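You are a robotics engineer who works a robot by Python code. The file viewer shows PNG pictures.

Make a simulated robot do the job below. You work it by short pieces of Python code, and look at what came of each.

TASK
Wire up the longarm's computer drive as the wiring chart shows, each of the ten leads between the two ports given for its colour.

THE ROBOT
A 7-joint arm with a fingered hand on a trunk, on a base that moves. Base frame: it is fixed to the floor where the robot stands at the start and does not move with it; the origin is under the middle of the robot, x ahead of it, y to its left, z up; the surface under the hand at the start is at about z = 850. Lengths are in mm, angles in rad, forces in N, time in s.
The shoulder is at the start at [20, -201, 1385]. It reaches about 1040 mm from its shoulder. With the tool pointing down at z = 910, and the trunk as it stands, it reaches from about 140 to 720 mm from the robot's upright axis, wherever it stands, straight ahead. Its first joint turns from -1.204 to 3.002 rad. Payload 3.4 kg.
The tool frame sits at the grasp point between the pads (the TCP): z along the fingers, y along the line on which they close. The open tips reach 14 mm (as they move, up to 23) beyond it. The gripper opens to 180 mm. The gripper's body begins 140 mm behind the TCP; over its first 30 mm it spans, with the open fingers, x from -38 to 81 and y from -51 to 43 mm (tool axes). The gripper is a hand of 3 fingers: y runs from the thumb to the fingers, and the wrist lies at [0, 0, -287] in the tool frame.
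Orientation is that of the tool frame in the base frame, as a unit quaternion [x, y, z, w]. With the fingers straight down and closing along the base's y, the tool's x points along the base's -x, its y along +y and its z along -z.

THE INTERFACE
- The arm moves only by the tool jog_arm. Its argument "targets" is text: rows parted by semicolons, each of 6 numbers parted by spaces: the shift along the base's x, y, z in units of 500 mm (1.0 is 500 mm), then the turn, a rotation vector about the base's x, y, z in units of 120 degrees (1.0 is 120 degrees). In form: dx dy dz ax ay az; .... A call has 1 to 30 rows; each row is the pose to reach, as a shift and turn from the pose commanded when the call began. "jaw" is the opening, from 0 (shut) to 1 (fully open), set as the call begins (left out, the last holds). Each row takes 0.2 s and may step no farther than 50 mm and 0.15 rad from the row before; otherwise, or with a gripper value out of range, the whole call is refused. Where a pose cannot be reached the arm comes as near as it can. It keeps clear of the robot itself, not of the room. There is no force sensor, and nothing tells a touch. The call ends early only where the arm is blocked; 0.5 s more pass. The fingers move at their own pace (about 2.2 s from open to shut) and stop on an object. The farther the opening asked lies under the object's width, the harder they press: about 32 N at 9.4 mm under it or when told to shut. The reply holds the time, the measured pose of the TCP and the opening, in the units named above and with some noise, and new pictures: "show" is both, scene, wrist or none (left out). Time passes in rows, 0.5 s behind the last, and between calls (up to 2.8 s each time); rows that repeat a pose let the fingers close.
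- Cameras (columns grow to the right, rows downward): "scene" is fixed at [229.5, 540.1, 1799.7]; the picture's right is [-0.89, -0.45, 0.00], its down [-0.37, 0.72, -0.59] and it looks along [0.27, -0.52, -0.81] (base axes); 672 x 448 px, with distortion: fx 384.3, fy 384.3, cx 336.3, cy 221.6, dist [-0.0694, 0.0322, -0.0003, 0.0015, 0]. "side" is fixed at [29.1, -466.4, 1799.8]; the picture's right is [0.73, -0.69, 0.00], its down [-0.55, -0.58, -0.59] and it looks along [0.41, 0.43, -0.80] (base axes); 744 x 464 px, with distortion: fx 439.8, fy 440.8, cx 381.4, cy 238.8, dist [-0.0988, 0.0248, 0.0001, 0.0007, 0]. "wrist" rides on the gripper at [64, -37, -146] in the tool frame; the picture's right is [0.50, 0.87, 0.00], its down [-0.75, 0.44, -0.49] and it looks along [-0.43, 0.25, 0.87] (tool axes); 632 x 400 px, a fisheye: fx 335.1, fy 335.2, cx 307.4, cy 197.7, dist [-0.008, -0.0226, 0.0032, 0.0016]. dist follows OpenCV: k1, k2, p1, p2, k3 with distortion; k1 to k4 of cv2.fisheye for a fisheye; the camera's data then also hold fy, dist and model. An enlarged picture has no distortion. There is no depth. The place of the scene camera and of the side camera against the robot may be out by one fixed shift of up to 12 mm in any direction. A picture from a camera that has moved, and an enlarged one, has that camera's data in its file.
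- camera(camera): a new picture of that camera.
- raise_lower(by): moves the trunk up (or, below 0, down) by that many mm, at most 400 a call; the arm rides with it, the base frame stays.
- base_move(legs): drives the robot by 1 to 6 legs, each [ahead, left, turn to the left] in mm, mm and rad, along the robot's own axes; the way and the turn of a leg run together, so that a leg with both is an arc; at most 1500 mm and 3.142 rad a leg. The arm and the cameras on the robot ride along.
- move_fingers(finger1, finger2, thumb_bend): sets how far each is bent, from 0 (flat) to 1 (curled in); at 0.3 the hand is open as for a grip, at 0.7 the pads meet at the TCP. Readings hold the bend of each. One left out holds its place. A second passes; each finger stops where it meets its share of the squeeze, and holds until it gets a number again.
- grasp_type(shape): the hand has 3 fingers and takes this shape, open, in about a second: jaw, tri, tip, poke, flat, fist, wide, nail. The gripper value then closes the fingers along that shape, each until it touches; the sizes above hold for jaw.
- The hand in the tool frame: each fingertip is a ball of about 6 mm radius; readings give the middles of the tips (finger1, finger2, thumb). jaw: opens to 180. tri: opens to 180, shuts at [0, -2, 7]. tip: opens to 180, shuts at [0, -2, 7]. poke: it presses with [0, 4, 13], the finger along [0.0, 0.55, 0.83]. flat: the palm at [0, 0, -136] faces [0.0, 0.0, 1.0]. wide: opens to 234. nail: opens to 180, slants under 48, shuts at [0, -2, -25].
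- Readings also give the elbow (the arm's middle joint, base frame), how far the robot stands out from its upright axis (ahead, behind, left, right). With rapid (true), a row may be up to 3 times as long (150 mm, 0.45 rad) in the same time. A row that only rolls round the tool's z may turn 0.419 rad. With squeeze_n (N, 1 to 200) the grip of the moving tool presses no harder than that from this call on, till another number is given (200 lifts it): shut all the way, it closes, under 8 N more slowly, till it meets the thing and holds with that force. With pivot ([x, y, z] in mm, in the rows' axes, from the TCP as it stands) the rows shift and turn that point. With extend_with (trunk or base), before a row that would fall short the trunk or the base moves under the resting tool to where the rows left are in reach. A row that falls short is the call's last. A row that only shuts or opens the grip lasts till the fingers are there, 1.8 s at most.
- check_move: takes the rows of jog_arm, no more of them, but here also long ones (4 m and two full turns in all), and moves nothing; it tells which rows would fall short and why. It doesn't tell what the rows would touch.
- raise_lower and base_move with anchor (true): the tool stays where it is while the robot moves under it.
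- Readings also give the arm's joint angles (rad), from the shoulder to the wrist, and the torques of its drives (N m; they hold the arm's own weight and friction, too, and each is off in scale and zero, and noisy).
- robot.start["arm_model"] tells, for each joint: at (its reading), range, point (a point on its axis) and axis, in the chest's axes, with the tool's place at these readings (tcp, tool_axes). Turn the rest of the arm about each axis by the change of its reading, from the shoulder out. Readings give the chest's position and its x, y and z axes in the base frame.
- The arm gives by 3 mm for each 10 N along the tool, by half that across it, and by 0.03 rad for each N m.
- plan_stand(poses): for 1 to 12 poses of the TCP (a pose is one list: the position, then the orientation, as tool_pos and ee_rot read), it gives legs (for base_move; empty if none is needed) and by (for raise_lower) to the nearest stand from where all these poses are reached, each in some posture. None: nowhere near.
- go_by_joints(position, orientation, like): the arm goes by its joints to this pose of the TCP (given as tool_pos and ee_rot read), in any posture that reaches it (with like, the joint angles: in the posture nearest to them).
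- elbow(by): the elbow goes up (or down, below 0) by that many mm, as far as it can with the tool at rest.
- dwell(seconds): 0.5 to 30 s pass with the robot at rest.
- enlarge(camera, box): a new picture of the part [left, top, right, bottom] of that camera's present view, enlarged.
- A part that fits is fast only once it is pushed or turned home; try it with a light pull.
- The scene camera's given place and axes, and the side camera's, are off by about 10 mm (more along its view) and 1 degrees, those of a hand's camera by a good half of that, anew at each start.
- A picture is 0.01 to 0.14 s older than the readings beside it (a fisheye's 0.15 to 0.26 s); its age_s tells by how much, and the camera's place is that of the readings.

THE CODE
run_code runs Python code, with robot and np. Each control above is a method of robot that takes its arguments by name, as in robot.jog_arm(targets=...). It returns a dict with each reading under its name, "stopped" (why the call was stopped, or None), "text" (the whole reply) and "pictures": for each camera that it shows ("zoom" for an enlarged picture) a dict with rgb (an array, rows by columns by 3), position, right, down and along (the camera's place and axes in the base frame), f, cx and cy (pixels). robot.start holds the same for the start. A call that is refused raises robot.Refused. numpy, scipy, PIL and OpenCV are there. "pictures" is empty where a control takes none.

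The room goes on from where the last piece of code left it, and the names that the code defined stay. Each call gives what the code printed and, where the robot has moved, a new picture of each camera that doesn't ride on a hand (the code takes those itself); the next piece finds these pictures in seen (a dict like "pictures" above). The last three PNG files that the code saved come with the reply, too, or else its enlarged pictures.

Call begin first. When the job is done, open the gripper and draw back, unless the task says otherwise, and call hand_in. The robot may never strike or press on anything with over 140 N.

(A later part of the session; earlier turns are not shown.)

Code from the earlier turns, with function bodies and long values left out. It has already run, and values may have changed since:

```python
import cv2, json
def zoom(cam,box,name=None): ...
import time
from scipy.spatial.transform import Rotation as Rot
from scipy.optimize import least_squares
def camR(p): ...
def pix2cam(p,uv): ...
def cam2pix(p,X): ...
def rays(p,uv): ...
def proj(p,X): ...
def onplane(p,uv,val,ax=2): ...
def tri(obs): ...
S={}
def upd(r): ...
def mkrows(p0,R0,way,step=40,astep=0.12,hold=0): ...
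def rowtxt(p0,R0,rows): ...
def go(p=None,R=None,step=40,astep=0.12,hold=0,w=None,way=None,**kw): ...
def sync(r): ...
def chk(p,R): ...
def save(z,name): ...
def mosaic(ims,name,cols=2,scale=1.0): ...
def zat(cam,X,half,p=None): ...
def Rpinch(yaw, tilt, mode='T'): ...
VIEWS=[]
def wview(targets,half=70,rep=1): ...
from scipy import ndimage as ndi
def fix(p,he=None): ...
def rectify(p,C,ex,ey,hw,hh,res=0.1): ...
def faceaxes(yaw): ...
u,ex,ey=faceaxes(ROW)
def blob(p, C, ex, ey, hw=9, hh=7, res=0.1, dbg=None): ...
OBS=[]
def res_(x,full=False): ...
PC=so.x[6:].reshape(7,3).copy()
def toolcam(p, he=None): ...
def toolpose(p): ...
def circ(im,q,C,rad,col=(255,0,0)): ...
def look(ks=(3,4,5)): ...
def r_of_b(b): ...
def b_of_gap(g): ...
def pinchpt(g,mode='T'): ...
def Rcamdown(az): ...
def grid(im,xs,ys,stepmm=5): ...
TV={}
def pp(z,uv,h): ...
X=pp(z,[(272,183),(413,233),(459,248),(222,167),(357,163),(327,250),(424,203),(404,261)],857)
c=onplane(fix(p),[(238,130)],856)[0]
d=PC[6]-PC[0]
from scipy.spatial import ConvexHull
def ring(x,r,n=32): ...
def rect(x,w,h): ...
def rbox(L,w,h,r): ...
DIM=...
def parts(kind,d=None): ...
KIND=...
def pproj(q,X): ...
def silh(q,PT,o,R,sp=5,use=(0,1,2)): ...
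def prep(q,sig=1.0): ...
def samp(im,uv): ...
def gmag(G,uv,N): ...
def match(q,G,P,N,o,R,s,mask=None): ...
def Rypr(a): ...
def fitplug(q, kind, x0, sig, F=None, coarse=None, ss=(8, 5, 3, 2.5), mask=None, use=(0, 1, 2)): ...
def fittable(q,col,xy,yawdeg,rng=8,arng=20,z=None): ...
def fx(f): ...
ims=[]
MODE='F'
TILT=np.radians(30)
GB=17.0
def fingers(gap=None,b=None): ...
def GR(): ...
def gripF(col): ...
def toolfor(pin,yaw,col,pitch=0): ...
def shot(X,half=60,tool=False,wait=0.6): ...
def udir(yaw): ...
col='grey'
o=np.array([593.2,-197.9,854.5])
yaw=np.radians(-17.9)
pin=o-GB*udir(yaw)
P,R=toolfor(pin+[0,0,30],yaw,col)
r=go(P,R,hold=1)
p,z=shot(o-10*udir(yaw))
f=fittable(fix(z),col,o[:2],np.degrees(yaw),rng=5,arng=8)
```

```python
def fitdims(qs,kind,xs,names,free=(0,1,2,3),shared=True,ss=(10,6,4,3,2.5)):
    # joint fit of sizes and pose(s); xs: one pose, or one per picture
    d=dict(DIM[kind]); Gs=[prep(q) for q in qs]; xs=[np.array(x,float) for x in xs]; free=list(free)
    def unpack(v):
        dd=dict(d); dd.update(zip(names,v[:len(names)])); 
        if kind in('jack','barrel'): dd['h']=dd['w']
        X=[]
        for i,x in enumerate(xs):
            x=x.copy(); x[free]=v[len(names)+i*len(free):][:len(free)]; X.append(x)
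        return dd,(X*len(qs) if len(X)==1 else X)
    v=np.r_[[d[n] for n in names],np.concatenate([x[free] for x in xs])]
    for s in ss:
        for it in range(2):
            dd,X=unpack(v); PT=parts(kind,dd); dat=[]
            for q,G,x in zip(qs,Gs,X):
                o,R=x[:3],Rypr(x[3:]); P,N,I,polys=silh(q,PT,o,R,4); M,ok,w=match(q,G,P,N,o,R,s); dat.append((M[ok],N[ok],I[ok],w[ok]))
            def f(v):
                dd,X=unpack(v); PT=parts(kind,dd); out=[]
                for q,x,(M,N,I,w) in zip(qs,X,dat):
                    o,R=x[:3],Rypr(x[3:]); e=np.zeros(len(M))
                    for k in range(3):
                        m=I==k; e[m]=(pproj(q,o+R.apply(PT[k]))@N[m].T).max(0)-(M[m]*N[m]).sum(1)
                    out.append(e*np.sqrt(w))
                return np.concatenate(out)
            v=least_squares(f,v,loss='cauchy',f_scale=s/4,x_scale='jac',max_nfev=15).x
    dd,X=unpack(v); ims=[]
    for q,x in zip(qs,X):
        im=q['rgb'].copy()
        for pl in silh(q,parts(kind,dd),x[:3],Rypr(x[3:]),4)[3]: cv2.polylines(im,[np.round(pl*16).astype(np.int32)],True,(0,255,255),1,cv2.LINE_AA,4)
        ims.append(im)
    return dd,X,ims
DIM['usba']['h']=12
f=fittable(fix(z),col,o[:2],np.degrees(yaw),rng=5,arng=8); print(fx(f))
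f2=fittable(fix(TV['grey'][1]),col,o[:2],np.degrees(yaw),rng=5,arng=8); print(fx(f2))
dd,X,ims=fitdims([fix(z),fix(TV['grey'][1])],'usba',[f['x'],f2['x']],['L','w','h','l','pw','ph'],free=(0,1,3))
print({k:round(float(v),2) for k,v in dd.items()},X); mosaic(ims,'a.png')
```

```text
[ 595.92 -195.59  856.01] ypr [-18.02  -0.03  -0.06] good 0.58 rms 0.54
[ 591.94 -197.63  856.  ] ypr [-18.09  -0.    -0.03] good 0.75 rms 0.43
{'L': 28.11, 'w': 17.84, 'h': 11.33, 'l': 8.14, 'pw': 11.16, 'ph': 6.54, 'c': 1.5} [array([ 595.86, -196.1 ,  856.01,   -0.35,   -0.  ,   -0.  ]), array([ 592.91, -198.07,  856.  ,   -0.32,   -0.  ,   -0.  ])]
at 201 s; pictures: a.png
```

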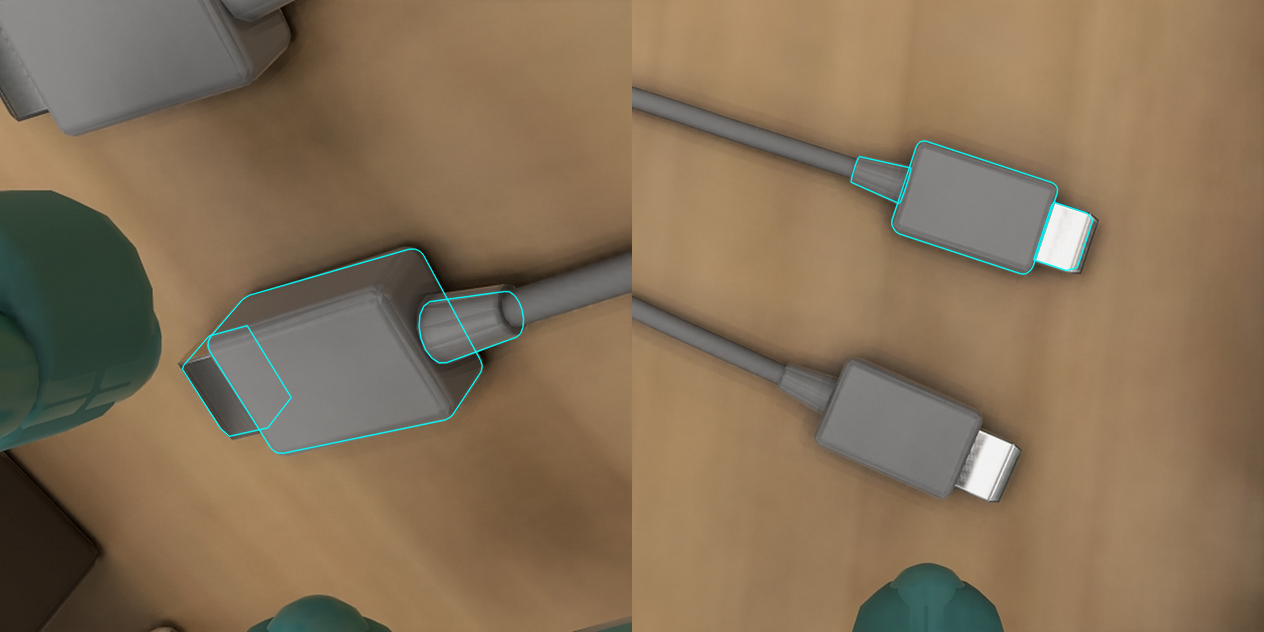

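```python
ZT=852.0
DIM={'jack':dict(L=28.3,w=12.0,h=12.0,l=13.8,pw=3.5,ph=3.5,c=1.8),'barrel':dict(L=28.3,w=12.0,h=12.0,l=9.4,pw=5.5,ph=5.5,c=1.8),
     'usba':dict(L=28.3,w=17.8,h=11.8,l=9.3,pw=12,ph=4.6,c=1.5),'usbb':dict(L=28.3,w=16,h=12,l=14,pw=11.8,ph=8,c=2)}
def fittable(q,col,xy,yawdeg,rng=8,arng=20,z=None,sz=0.05,sa=0.005):
    k=KIND[col]; g=np.arange(-rng,rng+.1,1.0); D=np.array([[a,b,0] for a in g for b in g])
    return fitplug(q,k,[xy[0],xy[1],z or ZT+DIM[k]['h']/2,np.radians(yawdeg),0,0],[20,20,sz,1,sa,sa],coarse=dict(ang=[np.array([np.radians(a),0,0]) for a in np.arange(-arng,arng+.1,4)],pos=D))
f=fittable(fix(z),col,o[:2],np.degrees(yaw),rng=5,arng=8); print(fx(f))
o=f['o']; yaw=f['x'][3]; pin=o-GB*udir(yaw); pin[2]=858.8
def inhand(z,col,x0=None,sig=(5,5,5,.3,.5,.1),coarse=True):
    x0=np.array([GB,0,0,0,0,0.]) if x0 is None else x0
    g=np.arange(-4,4.1,1.0); D=np.array([[a,b,0] for a in g for b in g])
    co=dict(ang=[np.radians([a,b,0]) for a in (-6,0,6) for b in np.arange(-24,25,6)],pos=D) if coarse else None
    return fitplug(toolcam(z),KIND[col],x0,sig,F=gripF(col),coarse=co)
def hshot(col,half=60,fwd=8,wait=0.6):
    Fo,FR=gripF(col); return shot(Fo+FR.apply([fwd,0,0]),half,True,wait)
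P,R=toolfor(pin,yaw,col); r=go(P,R,step=8,hold=2); print(r['joint torques'])
p,z=hshot(col); f0=inhand(z,col); print(fx(f0))
r=fingers(b=0.72); print(r['fingertips'],r['bend'],r['joint torques']); r=robot.dwell(seconds=1); print(r['fingertips'],r['bend'],r['joint torques'])
p,z=hshot(col); f1=inhand(z,col); print(fx(f1))
r=go(P+[0,0,30],R,step=6,hold=2); print(r['fingertips'],r['joint torques'])
p,z=hshot(col); f2=inhand(z,col); print(fx(f2))
mosaic([f0['im'],f1['im'],f2['im'],p],'a.png')
```

```text
[ 593.78 -195.9   857.89] ypr [-18.21   0.15   0.06] good 0.64 rms 0.49
[17.69, 2.01, 7.9, 1.01, -1.3, -0.09, 0.11]
[18.57 -0.43 -1.98] ypr [-0.62  1.11 -1.87] good 0.78 rms 0.45
[[-38.7, -21.6, -69.3], [-10.0, 10.4, 7.8], [0.6, -12.5, 8.1]] [1.0, 0.66, 0.69] [15.18, 0.99, 6.47, 1.65, -0.08, 0.34, -0.01]
[[-38.7, -21.6, -69.3], [-10.0, 10.4, 7.8], [0.6, -12.5, 8.1]] [1.0, 0.66, 0.69] [15.3, 0.95, 6.48, 1.63, 0.07, 0.36, 0.02]
[14.56  1.42 -0.72] ypr [-0.57 -7.77  3.95] good 0.31 rms 0.46
[[-38.7, -21.6, -69.3], [1.0, 12.7, 6.2], [0.6, -12.5, 8.1]] [18.29, 2.35, 8.49, 1.29, -1.11, -0.28, 0.04]
[13.38  3.56  0.49] ypr [-1.45 31.28 -3.18] good 0.12 rms 0.42
at 208 s; pictures: scene, side, a.png
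```

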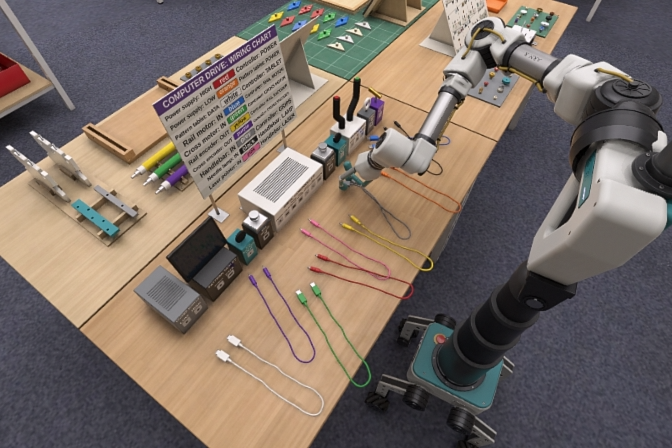

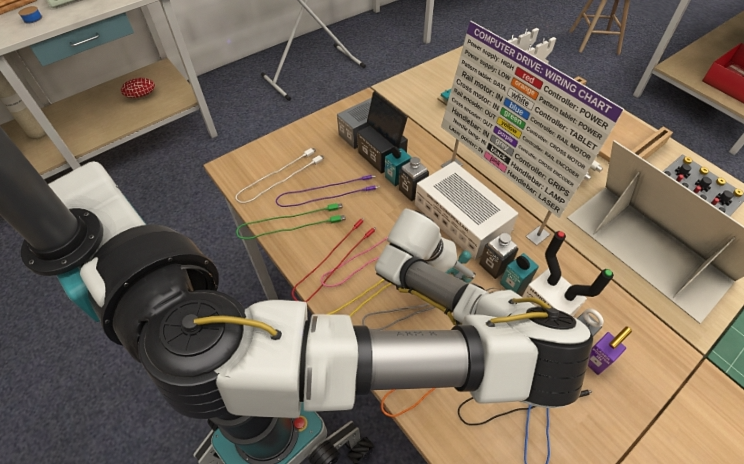

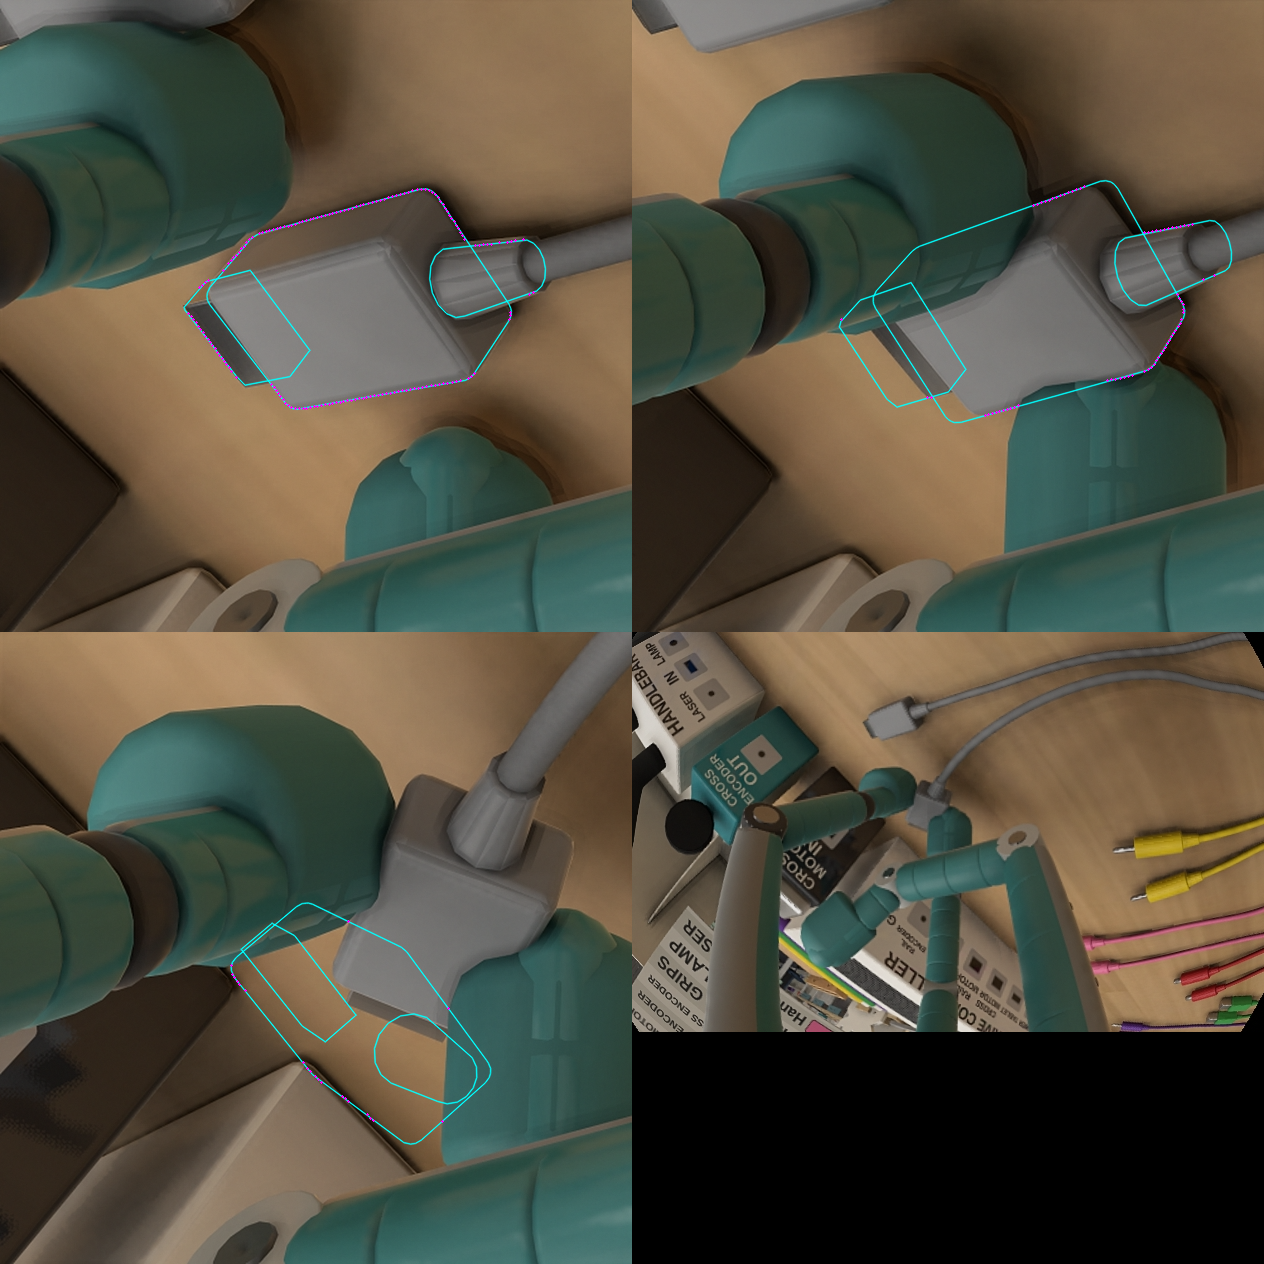

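```python
Fo,FR=gripF(col)
r=robot.dwell(seconds=0.5); T=np.array(r['fingertips']); print(T,FR.inv().apply(T-Fo))
mid=FR.inv().apply((T[1]+T[2])/2-Fo)
def widefit(z,col,mid,yaws,pits,rolls=(0,),gb=GB):
    best=None; q=toolcam(z); G2=prep(q,2.5); PT=parts(KIND[col]); Fo,FR=gripF(col)
    g=np.arange(-6,6.1,1.0); D=np.array([[a,b,0] for a in g for b in g]); res=[]
    for yw in yaws:
        for pt in pits:
            for rl in rolls:
                a=np.radians([yw,pt,rl]); x=np.r_[mid+Rypr(a).apply([gb,0,0]),a]; o=Fo+FR.apply(x[:3]); R=FR*Rypr(a)
                P,N,I,_=silh(q,PT,o,R,8); uv=pproj(q,(o+R.apply(P))[None]+FR.apply(D)[:,None])
                tl=samp(G2[3].astype(np.float32),uv-N*6)[...,0]
                sc=(np.sqrt(np.minimum(gmag(G2,uv,np.broadcast_to(N,uv.shape)),4))*(1-tl)+0.8*tl).mean(1); j=sc.argmax(); res.append((sc[j],x+np.r_[D[j],0,0,0]))
    res.sort(key=lambda a:-a[0]); fs=[fitplug(q,KIND[col],x,(5,5,5,.3,.5,.3),F=(Fo,FR)) for s,x in res[:4]]
    return max(fs,key=lambda f:f['good'])
f=widefit(z,col,mid,range(-50,-9,8),range(-32,17,8),(-20,-10,0,10,20)); print(fx(f),f['sd'])
mosaic([f['im'],zat('scene',S['p'],36)],'a.png')
```

```text
[[-38.7 -21.6 -69.3]
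 [  1.   12.7   6.2]
 [  0.6 -12.5   8.1]] [[ -7.22   0.64  83.93]
 [-14.1   10.5   -7.22]
 [ -1.94 -11.13  -2.39]]
[12.7  -0.86 -9.42] ypr [-26.46  10.36 -16.51] good 0.27 rms 0.37 [2.91 1.58 2.91 0.02 0.02 0.05]
at 209 s; pictures: scene, side, a.png
```

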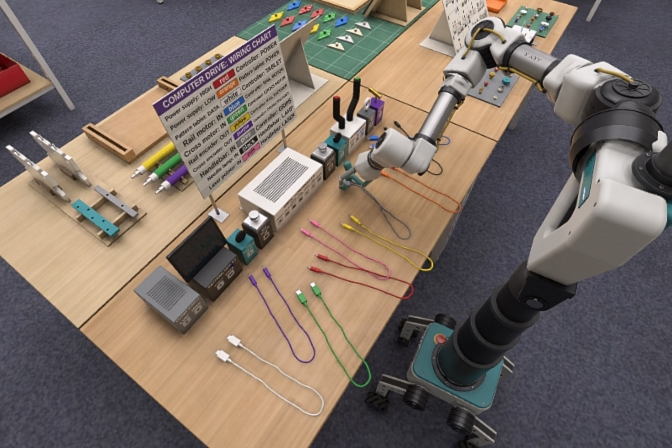

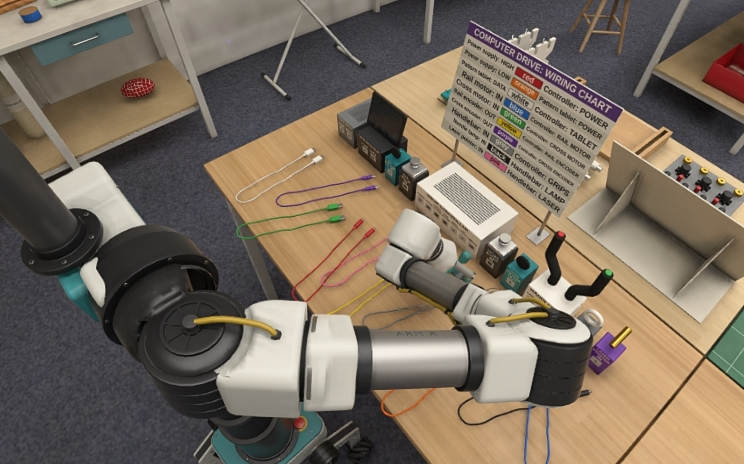

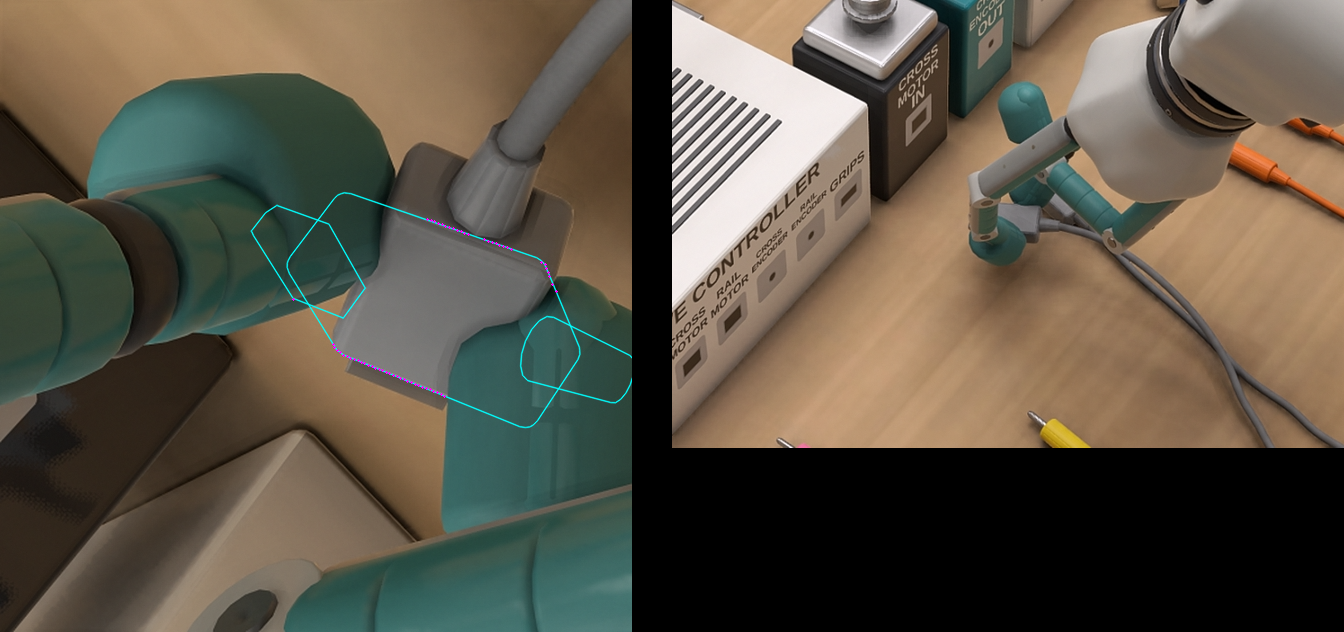

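```python
f=widefit(z,col,mid,range(14,56,8),range(-32,25,8),(-20,-10,0,10,20)); print(fx(f),f['sd'])
print('axis in tool',f['R'].apply([1,0,0]),'side',f['R'].apply([0,1,0]))
mosaic([f['im']],'a.png',cols=1)
```

```text
[ 5.43  8.73 -6.33] ypr [ 33.64   8.99 -13.17] good 0.51 rms 0.42 [0.74 0.35 0.66 0.   0.01 0.01]
axis in tool [-0.82  0.16  0.55] side [ 0.13  0.99 -0.09]
at 209 s; pictures: a.png
```

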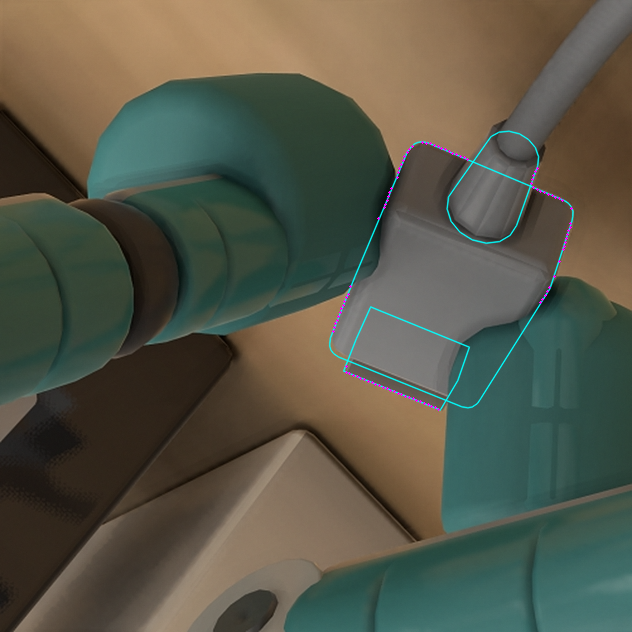

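```python
def toolforplug(f,o,Rp):
    R=Rp*f['R'].inv(); return np.array(o,float)-R.apply(f['o']),R
P,R=toolforplug(f,o+[-5,0,25],Rypr([np.radians(-10),0,0])); print(chk(P,R))
go(P,R,astep=0.08); r=go(P+[0,0,-24],R,step=6,hold=2); print(r['joint torques'])
r=fingers(gap=28); print(r['fingertips'])
r=go(S['p']+[0,0,100],step=15)
robot.move_fingers(finger2=0.3,thumb_bend=0.3); robot.move_fingers(finger1=0.3); robot.dwell(seconds=1); robot.move_fingers(thumb_bend=1.0); robot.dwell(seconds=1)
MODE='T'
r=fingers(gap=28); print(r['fingertips'])
yaw=np.radians(-10); o=o+[-5,0,0]
P,R=toolfor(o-GB*udir(yaw)+[0,0,100],yaw,col); go(P,R)
P,R=toolfor(o-GB*udir(yaw)+[0,0,30],yaw,col); r=go(P,R,hold=1); print(r['joint angles'],r['fingertips'])
p,z=shot(o-10*udir(yaw)); f=fittable(fix(z),col,o[:2],np.degrees(yaw),rng=10,arng=20); print(fx(f))
mosaic([f['im'],p],'a.png')
```

```text
every row is in reach
fingertips at the last pose, as now bent (base frame): [[556.0, -211.0, 968.0], [576.0, -181.0, 883.0], [570.0, -206.0, 881.0]]
[15.65, 2.87, 7.12, 1.65, -0.56, 0.04, 0.01]
[[-38.7, -21.6, -69.3], [-19.0, 14.5, 7.5], [0.2, -23.6, 7.7]]
[[24.1, 13.8, 9.2], [-23.4, 13.5, 9.6], [-0.2, 52.9, -38.3]]
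[1.014, 0.876, -1.679, 2.089, 0.429, -1.302, 1.63] [[20.9, 13.6, 7.2], [-21.6, 12.4, 8.2], [-0.2, 52.9, -38.3]]
[ 586.91 -199.44  857.9 ] ypr [-12.19   0.12   0.04] good 0.64 rms 0.45
at 227 s; pictures: scene, side, a.png
```

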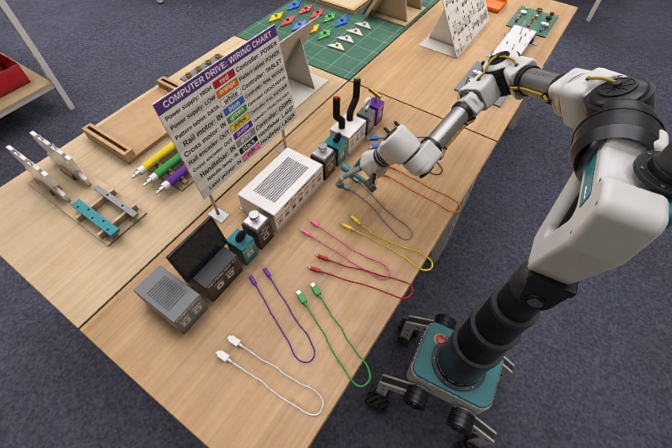

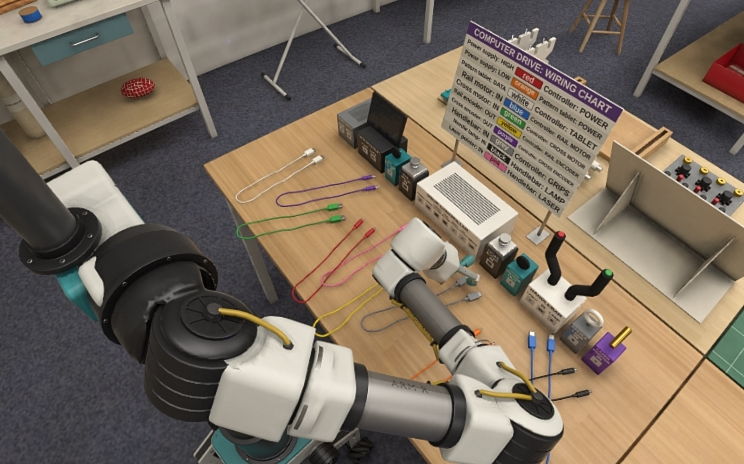

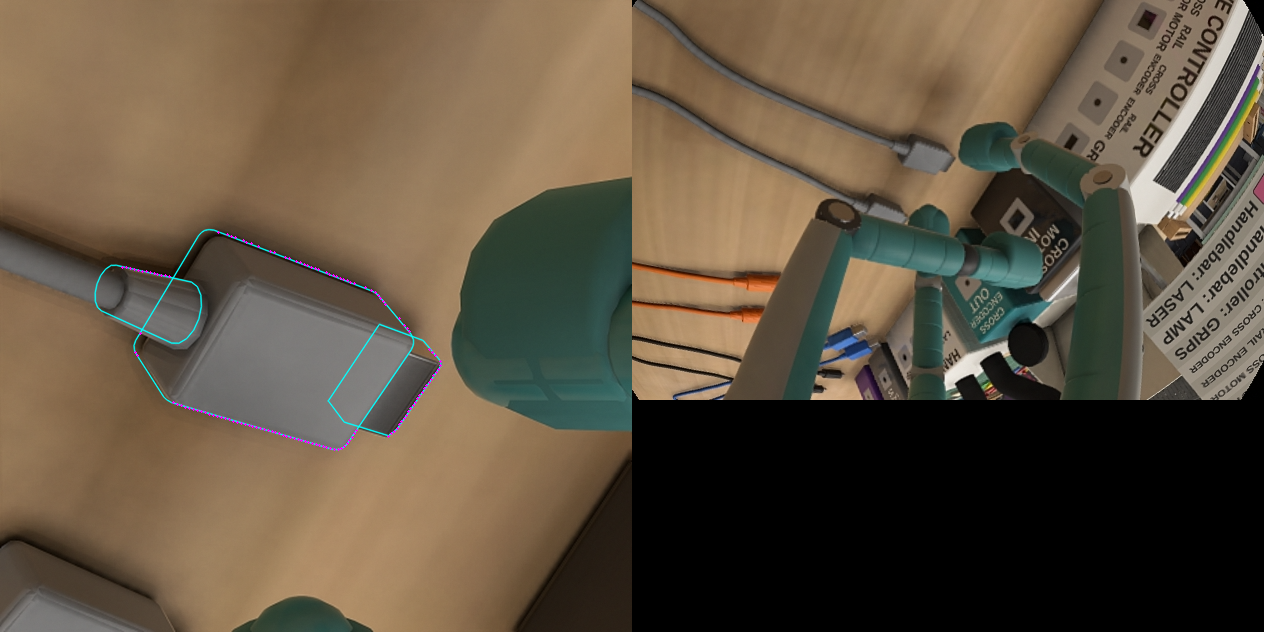

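```python
o=f['o']; yaw=f['x'][3]; pin=o-GB*udir(yaw); pin[2]=859.0
P,R=toolfor(pin,yaw,col); r=go(P,R,step=8,hold=2); print(r['joint torques'])
p,z=hshot(col); f0=inhand(z,col); print(fx(f0))
r=fingers(gap=14); print(r['fingertips'],r['joint torques'])
p,z=hshot(col); f1=inhand(z,col); print(fx(f1))
r=go(P+[0,0,30],R,step=6,hold=2); print(r['fingertips'],r['joint torques'])
p,z=hshot(col); f2=inhand(z,col); print(fx(f2)); ims=[f1['im'],f2['im']]
for g in (11,8):
    r=fingers(gap=g); r=robot.dwell(seconds=1); print(g,r['fingertips'])
    p,z=hshot(col); f2=inhand(z,col,f2['x']); print(fx(f2)); ims.append(f2['im'])
    if abs(f2['x'][3])>0.2: break
mosaic(ims,'a.png')
```

```text
[15.32, 5.62, 7.95, 2.76, -1.42, -0.14, 0.1]
[22.23 -0.34 -2.51] ypr [-0.56  0.84  1.73] good 0.75 rms 0.47
[[14.4, 7.5, 5.8], [-12.6, 6.7, 6.9], [-0.2, 52.9, -38.3]] [14.84, 5.58, 7.4, 2.36, -1.07, -0.04, 0.03]
[19.16 -1.14 -1.95] ypr [-1.63 -0.3  -0.08] good 0.47 rms 0.36
[[14.4, 7.5, 5.8], [-13.1, 5.6, 6.6], [-0.2, 52.9, -38.3]] [16.5, 6.28, 8.42, 2.39, -1.23, -0.17, 0.01]
[21.9  -2.85 -4.78] ypr [-2.23 -0.59 -0.85] good 0.51 rms 0.43
11 [[14.8, 7.9, 7.3], [-12.8, 7.0, 6.9], [-0.2, 52.9, -38.3]]
[23.29 -3.11 -3.35] ypr [-4.67 -2.91  0.36] good 0.51 rms 0.45
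8 [[12.3, 4.5, 8.4], [-13.4, 6.6, 8.0], [-0.2, 52.9, -38.3]]
[22.37 -0.71 -5.1 ] ypr [ 5.7  -3.34 -3.03] good 0.46 rms 0.43
at 238 s; pictures: scene, side, a.png
```

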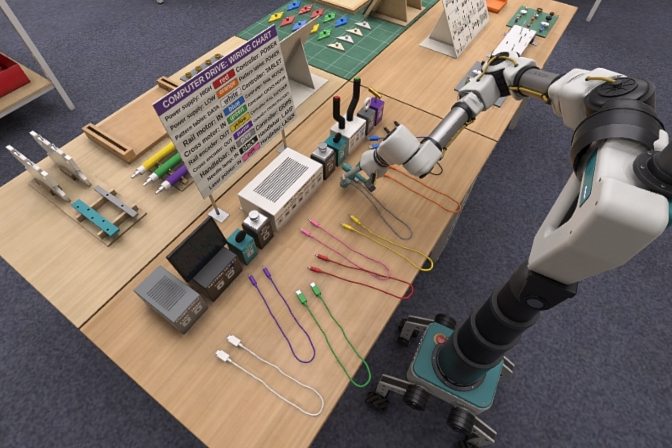

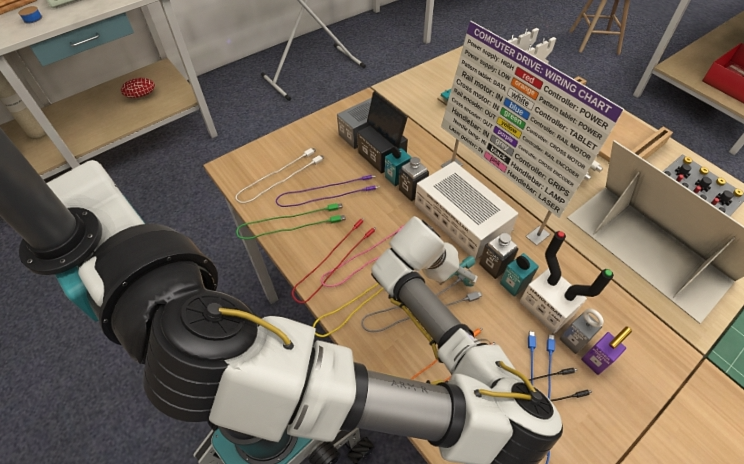

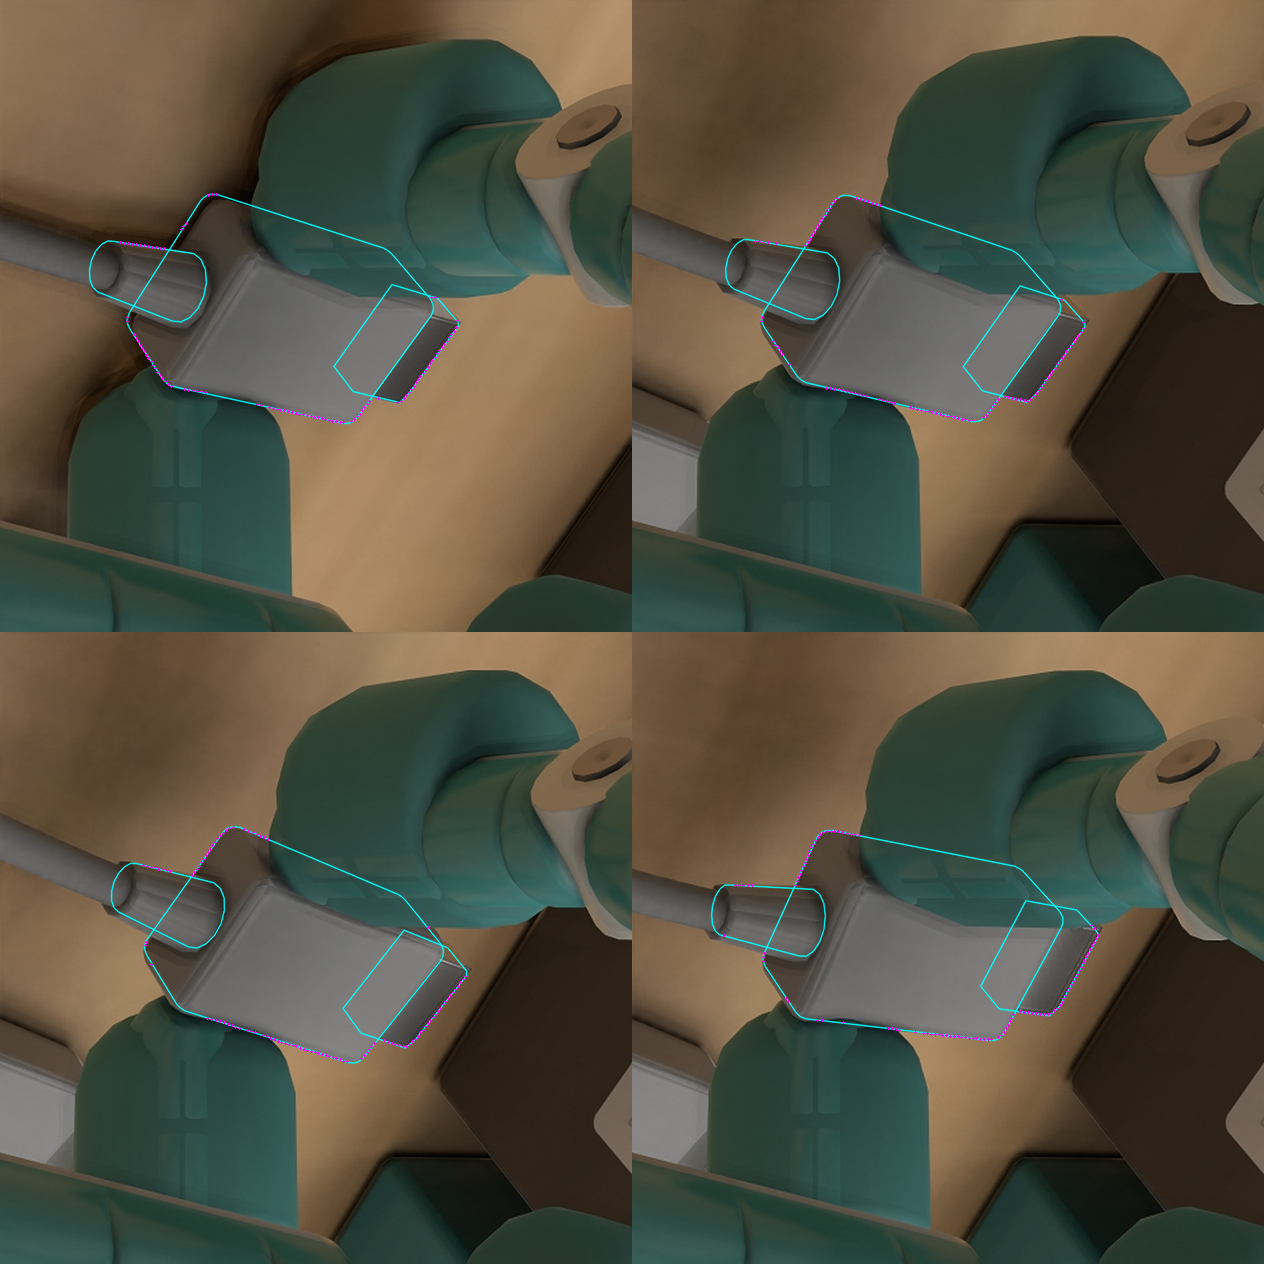

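```python
ROW=np.radians(-6.1); u,ex,ey=faceaxes(ROW); RP=Rypr([ROW,0,0])
PORT={n:PC[k].copy() for k,n in enumerate(['POWER','TABLET','CM','RM','CE','RE','GRIPS'])}
def fitplug(q,kind,x0,sig,F=None,coarse=None,ss=(8,5,3,2.5),mask=None,use=(0,1,2),extra=None):
    PT=parts(kind); G=prep(q); x=np.array(x0,float); x0=x.copy(); sig=np.array(sig,float)
    Fo,FR=F if F else (np.zeros(3),Rot.identity())
    pose=lambda x:(Fo+FR.apply(x[:3]),FR*Rypr(x[3:]))
    if coarse:
        G2=prep(q,2.5); best=(-1,None); tf=G2[3].astype(np.float32)
        for da in coarse['ang']:
            xx=x+np.r_[0,0,0,da]
            if 'piv' in coarse: xx[:3]+=Rypr(xx[3:]).apply([coarse['piv'],0,0])-Rypr(x[3:]).apply([coarse['piv'],0,0])
            o,R=pose(xx); P,N,I,_=silh(q,PT,o,R,8,use)
            D=coarse['pos']; uv=pproj(q,(o+R.apply(P))[None]+FR.apply(D)[:,None]); tl=samp(tf,uv-N*6)[...,0]
            sc=(np.sqrt(np.minimum(gmag(G2,uv,np.broadcast_to(N,uv.shape)),4))*(1-tl)+0.8*tl).mean(1)
            j=sc.argmax()
            if sc[j]>best[0]: best=(sc[j],xx+np.r_[D[j],0,0,0])
        x=best[1]
    for s in ss:
        for it in range(2):
            o,R=pose(x); P,N,I,polys=silh(q,PT,o,R,4,use); M,ok,w=match(q,G,P,N,o,R,s,mask)
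            def f(x):
                o,R=pose(x); e=((pproj(q,o+R.apply(P[ok]))-M[ok])*N[ok]).sum(1)
                return np.r_[np.sign(e)*np.sqrt(np.log1p((e/(s/4))**2))*(s/4)*np.sqrt(w[ok])*0.5,(x-x0)/sig,extra(x,o,R) if extra else []]
            so=least_squares(f,x,x_scale=[1,1,1,.02,.02,.02],method='lm'); x=so.x
    o,R=pose(x); e=((pproj(q,o+R.apply(P))-M)*N).sum(1)
    im=q['rgb'].copy()
    for pl in silh(q,PT,o,R,4)[3]: cv2.polylines(im,[np.round(pl*16).astype(np.int32)],True,(0,255,255),1,cv2.LINE_AA,4)
    good=ok&(abs(e)<1)
    for m in M[good]: cv2.circle(im,(int(round(m[0])),int(round(m[1]))),1,(255,0,255),-1)
    return dict(x=x,o=o,R=R,good=good.mean(),rms=np.sqrt((e[good]**2).mean()) if good.any() else 9,im=im,sd=np.sqrt(np.diag(np.linalg.pinv(so.jac.T@so.jac))),polys=polys)
def inhand(z,col,x0=None,sig=(8,8,8,.3,.5,.05),coarse=True,dist=None,slat=0.3):
    x0=np.array([GB,0,-1,0,0,0.]) if x0 is None else np.array(x0,float); x0[5]=0
    g=np.arange(-5,5.1,1.0); D=np.array([[a,b,0] for a in g for b in g])
    co=dict(ang=[np.radians([a,b,0]) for a in (-10,-5,0,5,10) for b in (-12,-6,0,6,12)],pos=D,piv=GB) if coarse else None
    q=toolcam(z)
    def extra(x,o,R):
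        if dist is not None: return [(np.linalg.norm(o+R.apply([-GB,0,0])-q['position'])-dist)/0.1]
        return [(x[1]-x[0]*np.tan(x[3]))/slat]
    f=fitplug(q,KIND[col],x0,sig,F=gripF(col),coarse=co,extra=extra)
    f['dist']=np.linalg.norm(f['o']+f['R'].apply([-GB,0,0])-q['position']); f['tip']=f['o']+f['R'].apply([DIM[KIND[col]]['l'],0,0])
    return f
H=inhand(z,col,f2['x'],slat=0.1); print(fx(H),H['dist'])
def toolfortip(H,tip,Rp):
    R=Rp*H['R'].inv(); return np.array(tip,float)-R.apply(H['tip']),R
port='GRIPS'
P,R=toolfortip(H,PORT[port]-20*u,RP); print(P,S['p'],chk(P,R))
r=go(P,R,step=12,hold=2); print(r['joint torques'])
p,z=hshot(col,62,25); H=inhand(z,col,H['x'],slat=0.1); print(fx(H),H['dist'])
q=fix(z); b=blob(q,PORT[port],ex,ey,12,9); print(b)
tp,tR=toolpose(z); print('tip rel port',RP.inv().apply(tp+tR.apply(H['tip'])-b[1]),np.degrees((RP.inv()*tR*H['R']).as_euler('ZYX')))
mosaic([H['im'],rectify(q,PORT[port],ex,ey,30,30,0.1)[0]],'a.png')
```

```text
[18.3   1.56 -1.52] ypr [ 4.89 -1.13  0.06] good 0.33 rms 0.47 180.88042454161328
[ 596.05 -150.1   893.85] [ 559.59 -193.54  890.76] every row is in reach
fingertips at the last pose, as now bent (base frame): [[606.0, -140.0, 889.0], [603.0, -165.0, 890.0], [623.0, -155.0, 953.0]]
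[18.52, 4.76, 9.28, 1.91, -1.56, -0.02, 0.07]
[18.25  1.72 -1.25] ypr [ 5.38 -1.82  1.85] good 0.35 rms 0.50 180.81062606072396
(array([434.02, 329.58]), array([ 654.05, -157.95,  891.05]), (np.float64(13.328966365719895), np.float64(5.845331643811461)), 78.34000000000002)
tip rel port [-20.15   1.76   0.42] [ 0.64 -0.85  1.84]
at 241 s; pictures: scene, side, a.png
```

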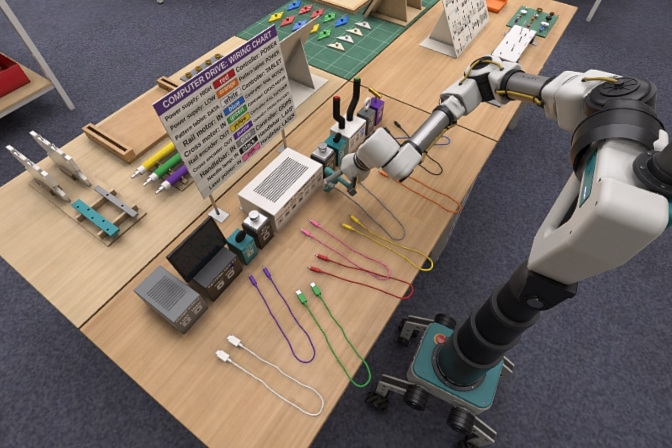

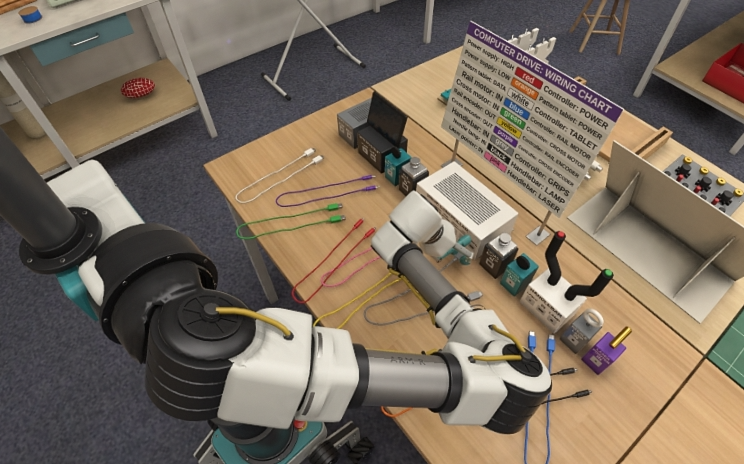

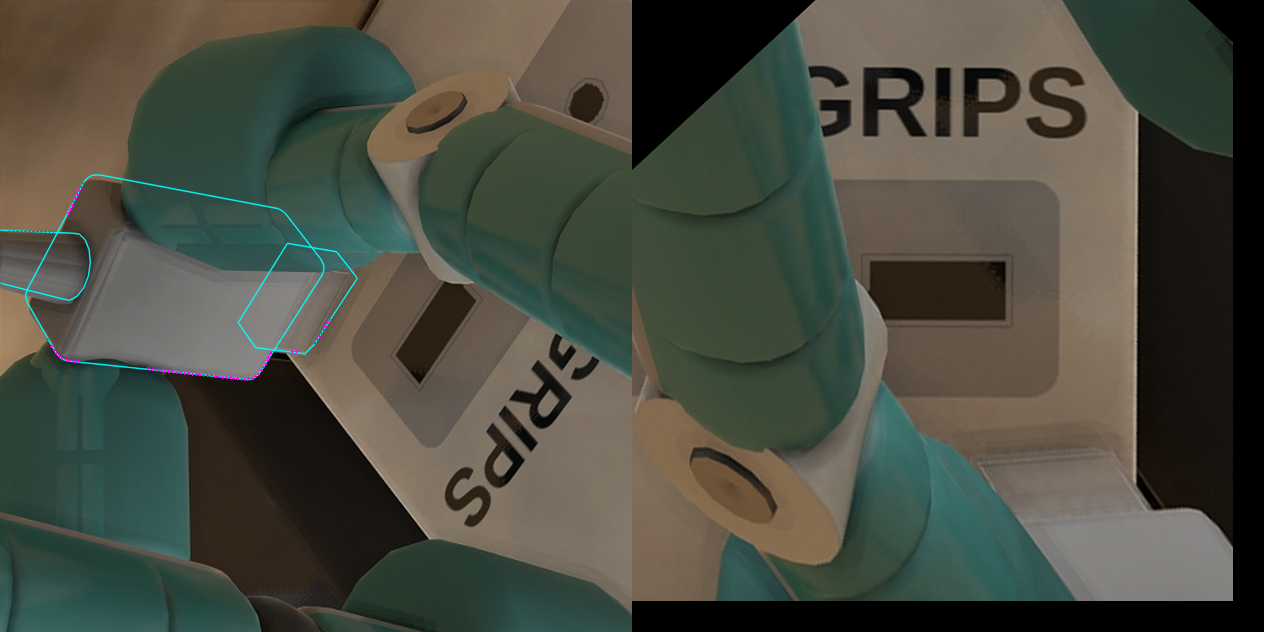

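```python
REF={}
def hp(g,res):
    g=np.log(g.astype(np.float32)+8); return cv2.GaussianBlur(g,(0,0),0.25/res)-cv2.GaussianBlur(g,(0,0),0.9/res)
def makeref(name,q,C,hw=22,hh=22):
    b=blob(q,C,ex,ey,12,9); im,xs,ys=rectify(q,b[1],ex,ey,hw,hh,0.1); REF[name]=(im,xs,ys); return b
for k,n in enumerate(['POWER','TABLET','CM','RM','CE','RE','GRIPS']):
    makeref(n,fix(VIEWS[5]['z'][0 if k<4 else 1]),PORT[n])
def fmask(z,polys=()):
    lab=cv2.GaussianBlur(cv2.cvtColor(z['rgb'].astype(np.float32)/255,cv2.COLOR_RGB2Lab),(0,0),1.5)
    m=ndi.binary_opening((lab[...,1]<-5)&(lab[...,2]>-12),iterations=3).astype(np.uint8)
    m=cv2.morphologyEx(m,cv2.MORPH_CLOSE,cv2.getStructuringElement(cv2.MORPH_ELLIPSE,(121,121)))
    for pl in polys: cv2.fillPoly(m,[np.round(pl).astype(np.int32)],1)
    return cv2.dilate(m,np.ones((21,21),np.uint8))
def track(z,name,polys=(),mask=None,rng=4.0):
    q=fix(z); ref,xs,ys=REF[name]; res=0.1; A=hp(ref[...,1],res); C=PORT[name].copy()
    m=fmask(z,polys) if mask is None else mask
    qm=dict(q); qm['rgb']=(255*(1-m)).astype(np.uint8)
    n=int(rng/res)
    im,_,_=rectify(q,C,ex,ey,xs[-1]+rng+0.01,ys[-1]+rng+0.01,res); V=rectify(qm,C,ex,ey,xs[-1]+rng+0.01,ys[-1]+rng+0.01,res)[0]>200
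    V=ndi.binary_erosion(V,iterations=12).astype(np.float32); B=np.clip(hp(im[...,1],res),-.3,.3)*V; A=np.clip(A,-.3,.3)
    num=cv2.matchTemplate(B,A,cv2.TM_CCORR); den=np.sqrt(np.maximum(cv2.matchTemplate(V,A*A,cv2.TM_CCORR)*cv2.matchTemplate(B*B,np.ones_like(A),cv2.TM_CCORR),1e-9))
    sc=num/den; j,i=np.unravel_index(sc.argmax(),sc.shape)
    def sub(a,b,c): return 0.5*(a-c)/(a-2*b+c)
    di=sub(*sc[j,i-1:i+2]) if 0<i<sc.shape[1]-1 else 0; dj=sub(*sc[j-1:j+2,i]) if 0<j<sc.shape[0]-1 else 0
    X=C+((i+di)-(sc.shape[1]-1)/2)*res*ex+((j+dj)-(sc.shape[0]-1)/2)*res*ey
    return X,float(sc.max()),float(V.mean())
print(track(z,port,H['polys']),b[1])
def observe(col,port,H,dist=None,fwd=18,coarse=False,wait=0.6):
    p,z=hshot(col,62,fwd,wait); H=inhand(z,col,H['x'],dist=dist if dist else H['dist'],coarse=coarse)
    X,sc,vis=track(z,port,H['polys']); tp,tR=toolpose(z)
    e=RP.inv().apply(tp+tR.apply(H['tip'])-X); a=np.degrees((RP.inv()*tR*H['R']).as_euler('ZYX'))
    im=H['im']; q=fix(z); d=DIM[KIND[col]]
    uv=proj(q,[X+a_*ex*d['pw']/2+b_*ey*d['ph']/2 for a_,b_ in((-1,-1),(1,-1),(1,1),(-1,1))]); cv2.polylines(im,[np.round(uv*16).astype(np.int32)],True,(255,255,0),1,cv2.LINE_AA,4)
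    tq=np.array(S['last']['joint torques'])
    print('e',e,'ang',np.round(a,1),'hand',H['x'][:3],np.round(np.degrees(H['x'][3:]),1),'g %.2f ncc %.2f vis %.2f'%(H['good'],sc,vis),'tq',tq[3:6])
    H['z']=z
    return H,e,a
H,e,a=observe(col,port,H,dist=184.5); ims=[H['im']]
go(S['p']+RP.apply([-7-e[0],-e[1],-e[2]]),step=4,hold=1)
H,e,a=observe(col,port,H); ims.append(H['im'])
go(S['p']+RP.apply([-3-e[0],-e[1],-e[2]]),step=4,hold=1)
H,e,a=observe(col,port,H); ims.append(H['im'])
mosaic(ims,'a.png')
```

```text
(array([ 654.09, -157.65,  891.28]), 0.837907612323761, 0.3881690800189972) [ 654.05 -157.95  891.05]
e [-18.14  -0.22  -1.6 ] ang [ 1.1 -2.5  0.9] hand [20.54  0.4  -3.23] [ 5.9 -3.4  0.9] g 0.36 ncc 0.84 vis 0.39 tq [ 2.33 -1.4  -0.1 ]
e [-9.18  0.81  0.13] ang [ 0.5 -1.2 -1.5] hand [20.66  0.27 -3.54] [ 5.2 -2.2 -1.4] g 0.43 ncc 0.85 vis 0.35 tq [ 2.21 -1.43 -0.04]
e [-1.75 -0.46  0.55] ang [ 0.5 -2.2 -1.8] hand [20.7   0.2  -3.19] [ 5.2 -3.2 -1.7] g 0.46 ncc 0.88 vis 0.32 tq [ 2.11 -1.44 -0.08]
at 244 s; pictures: scene, side, a.png
```

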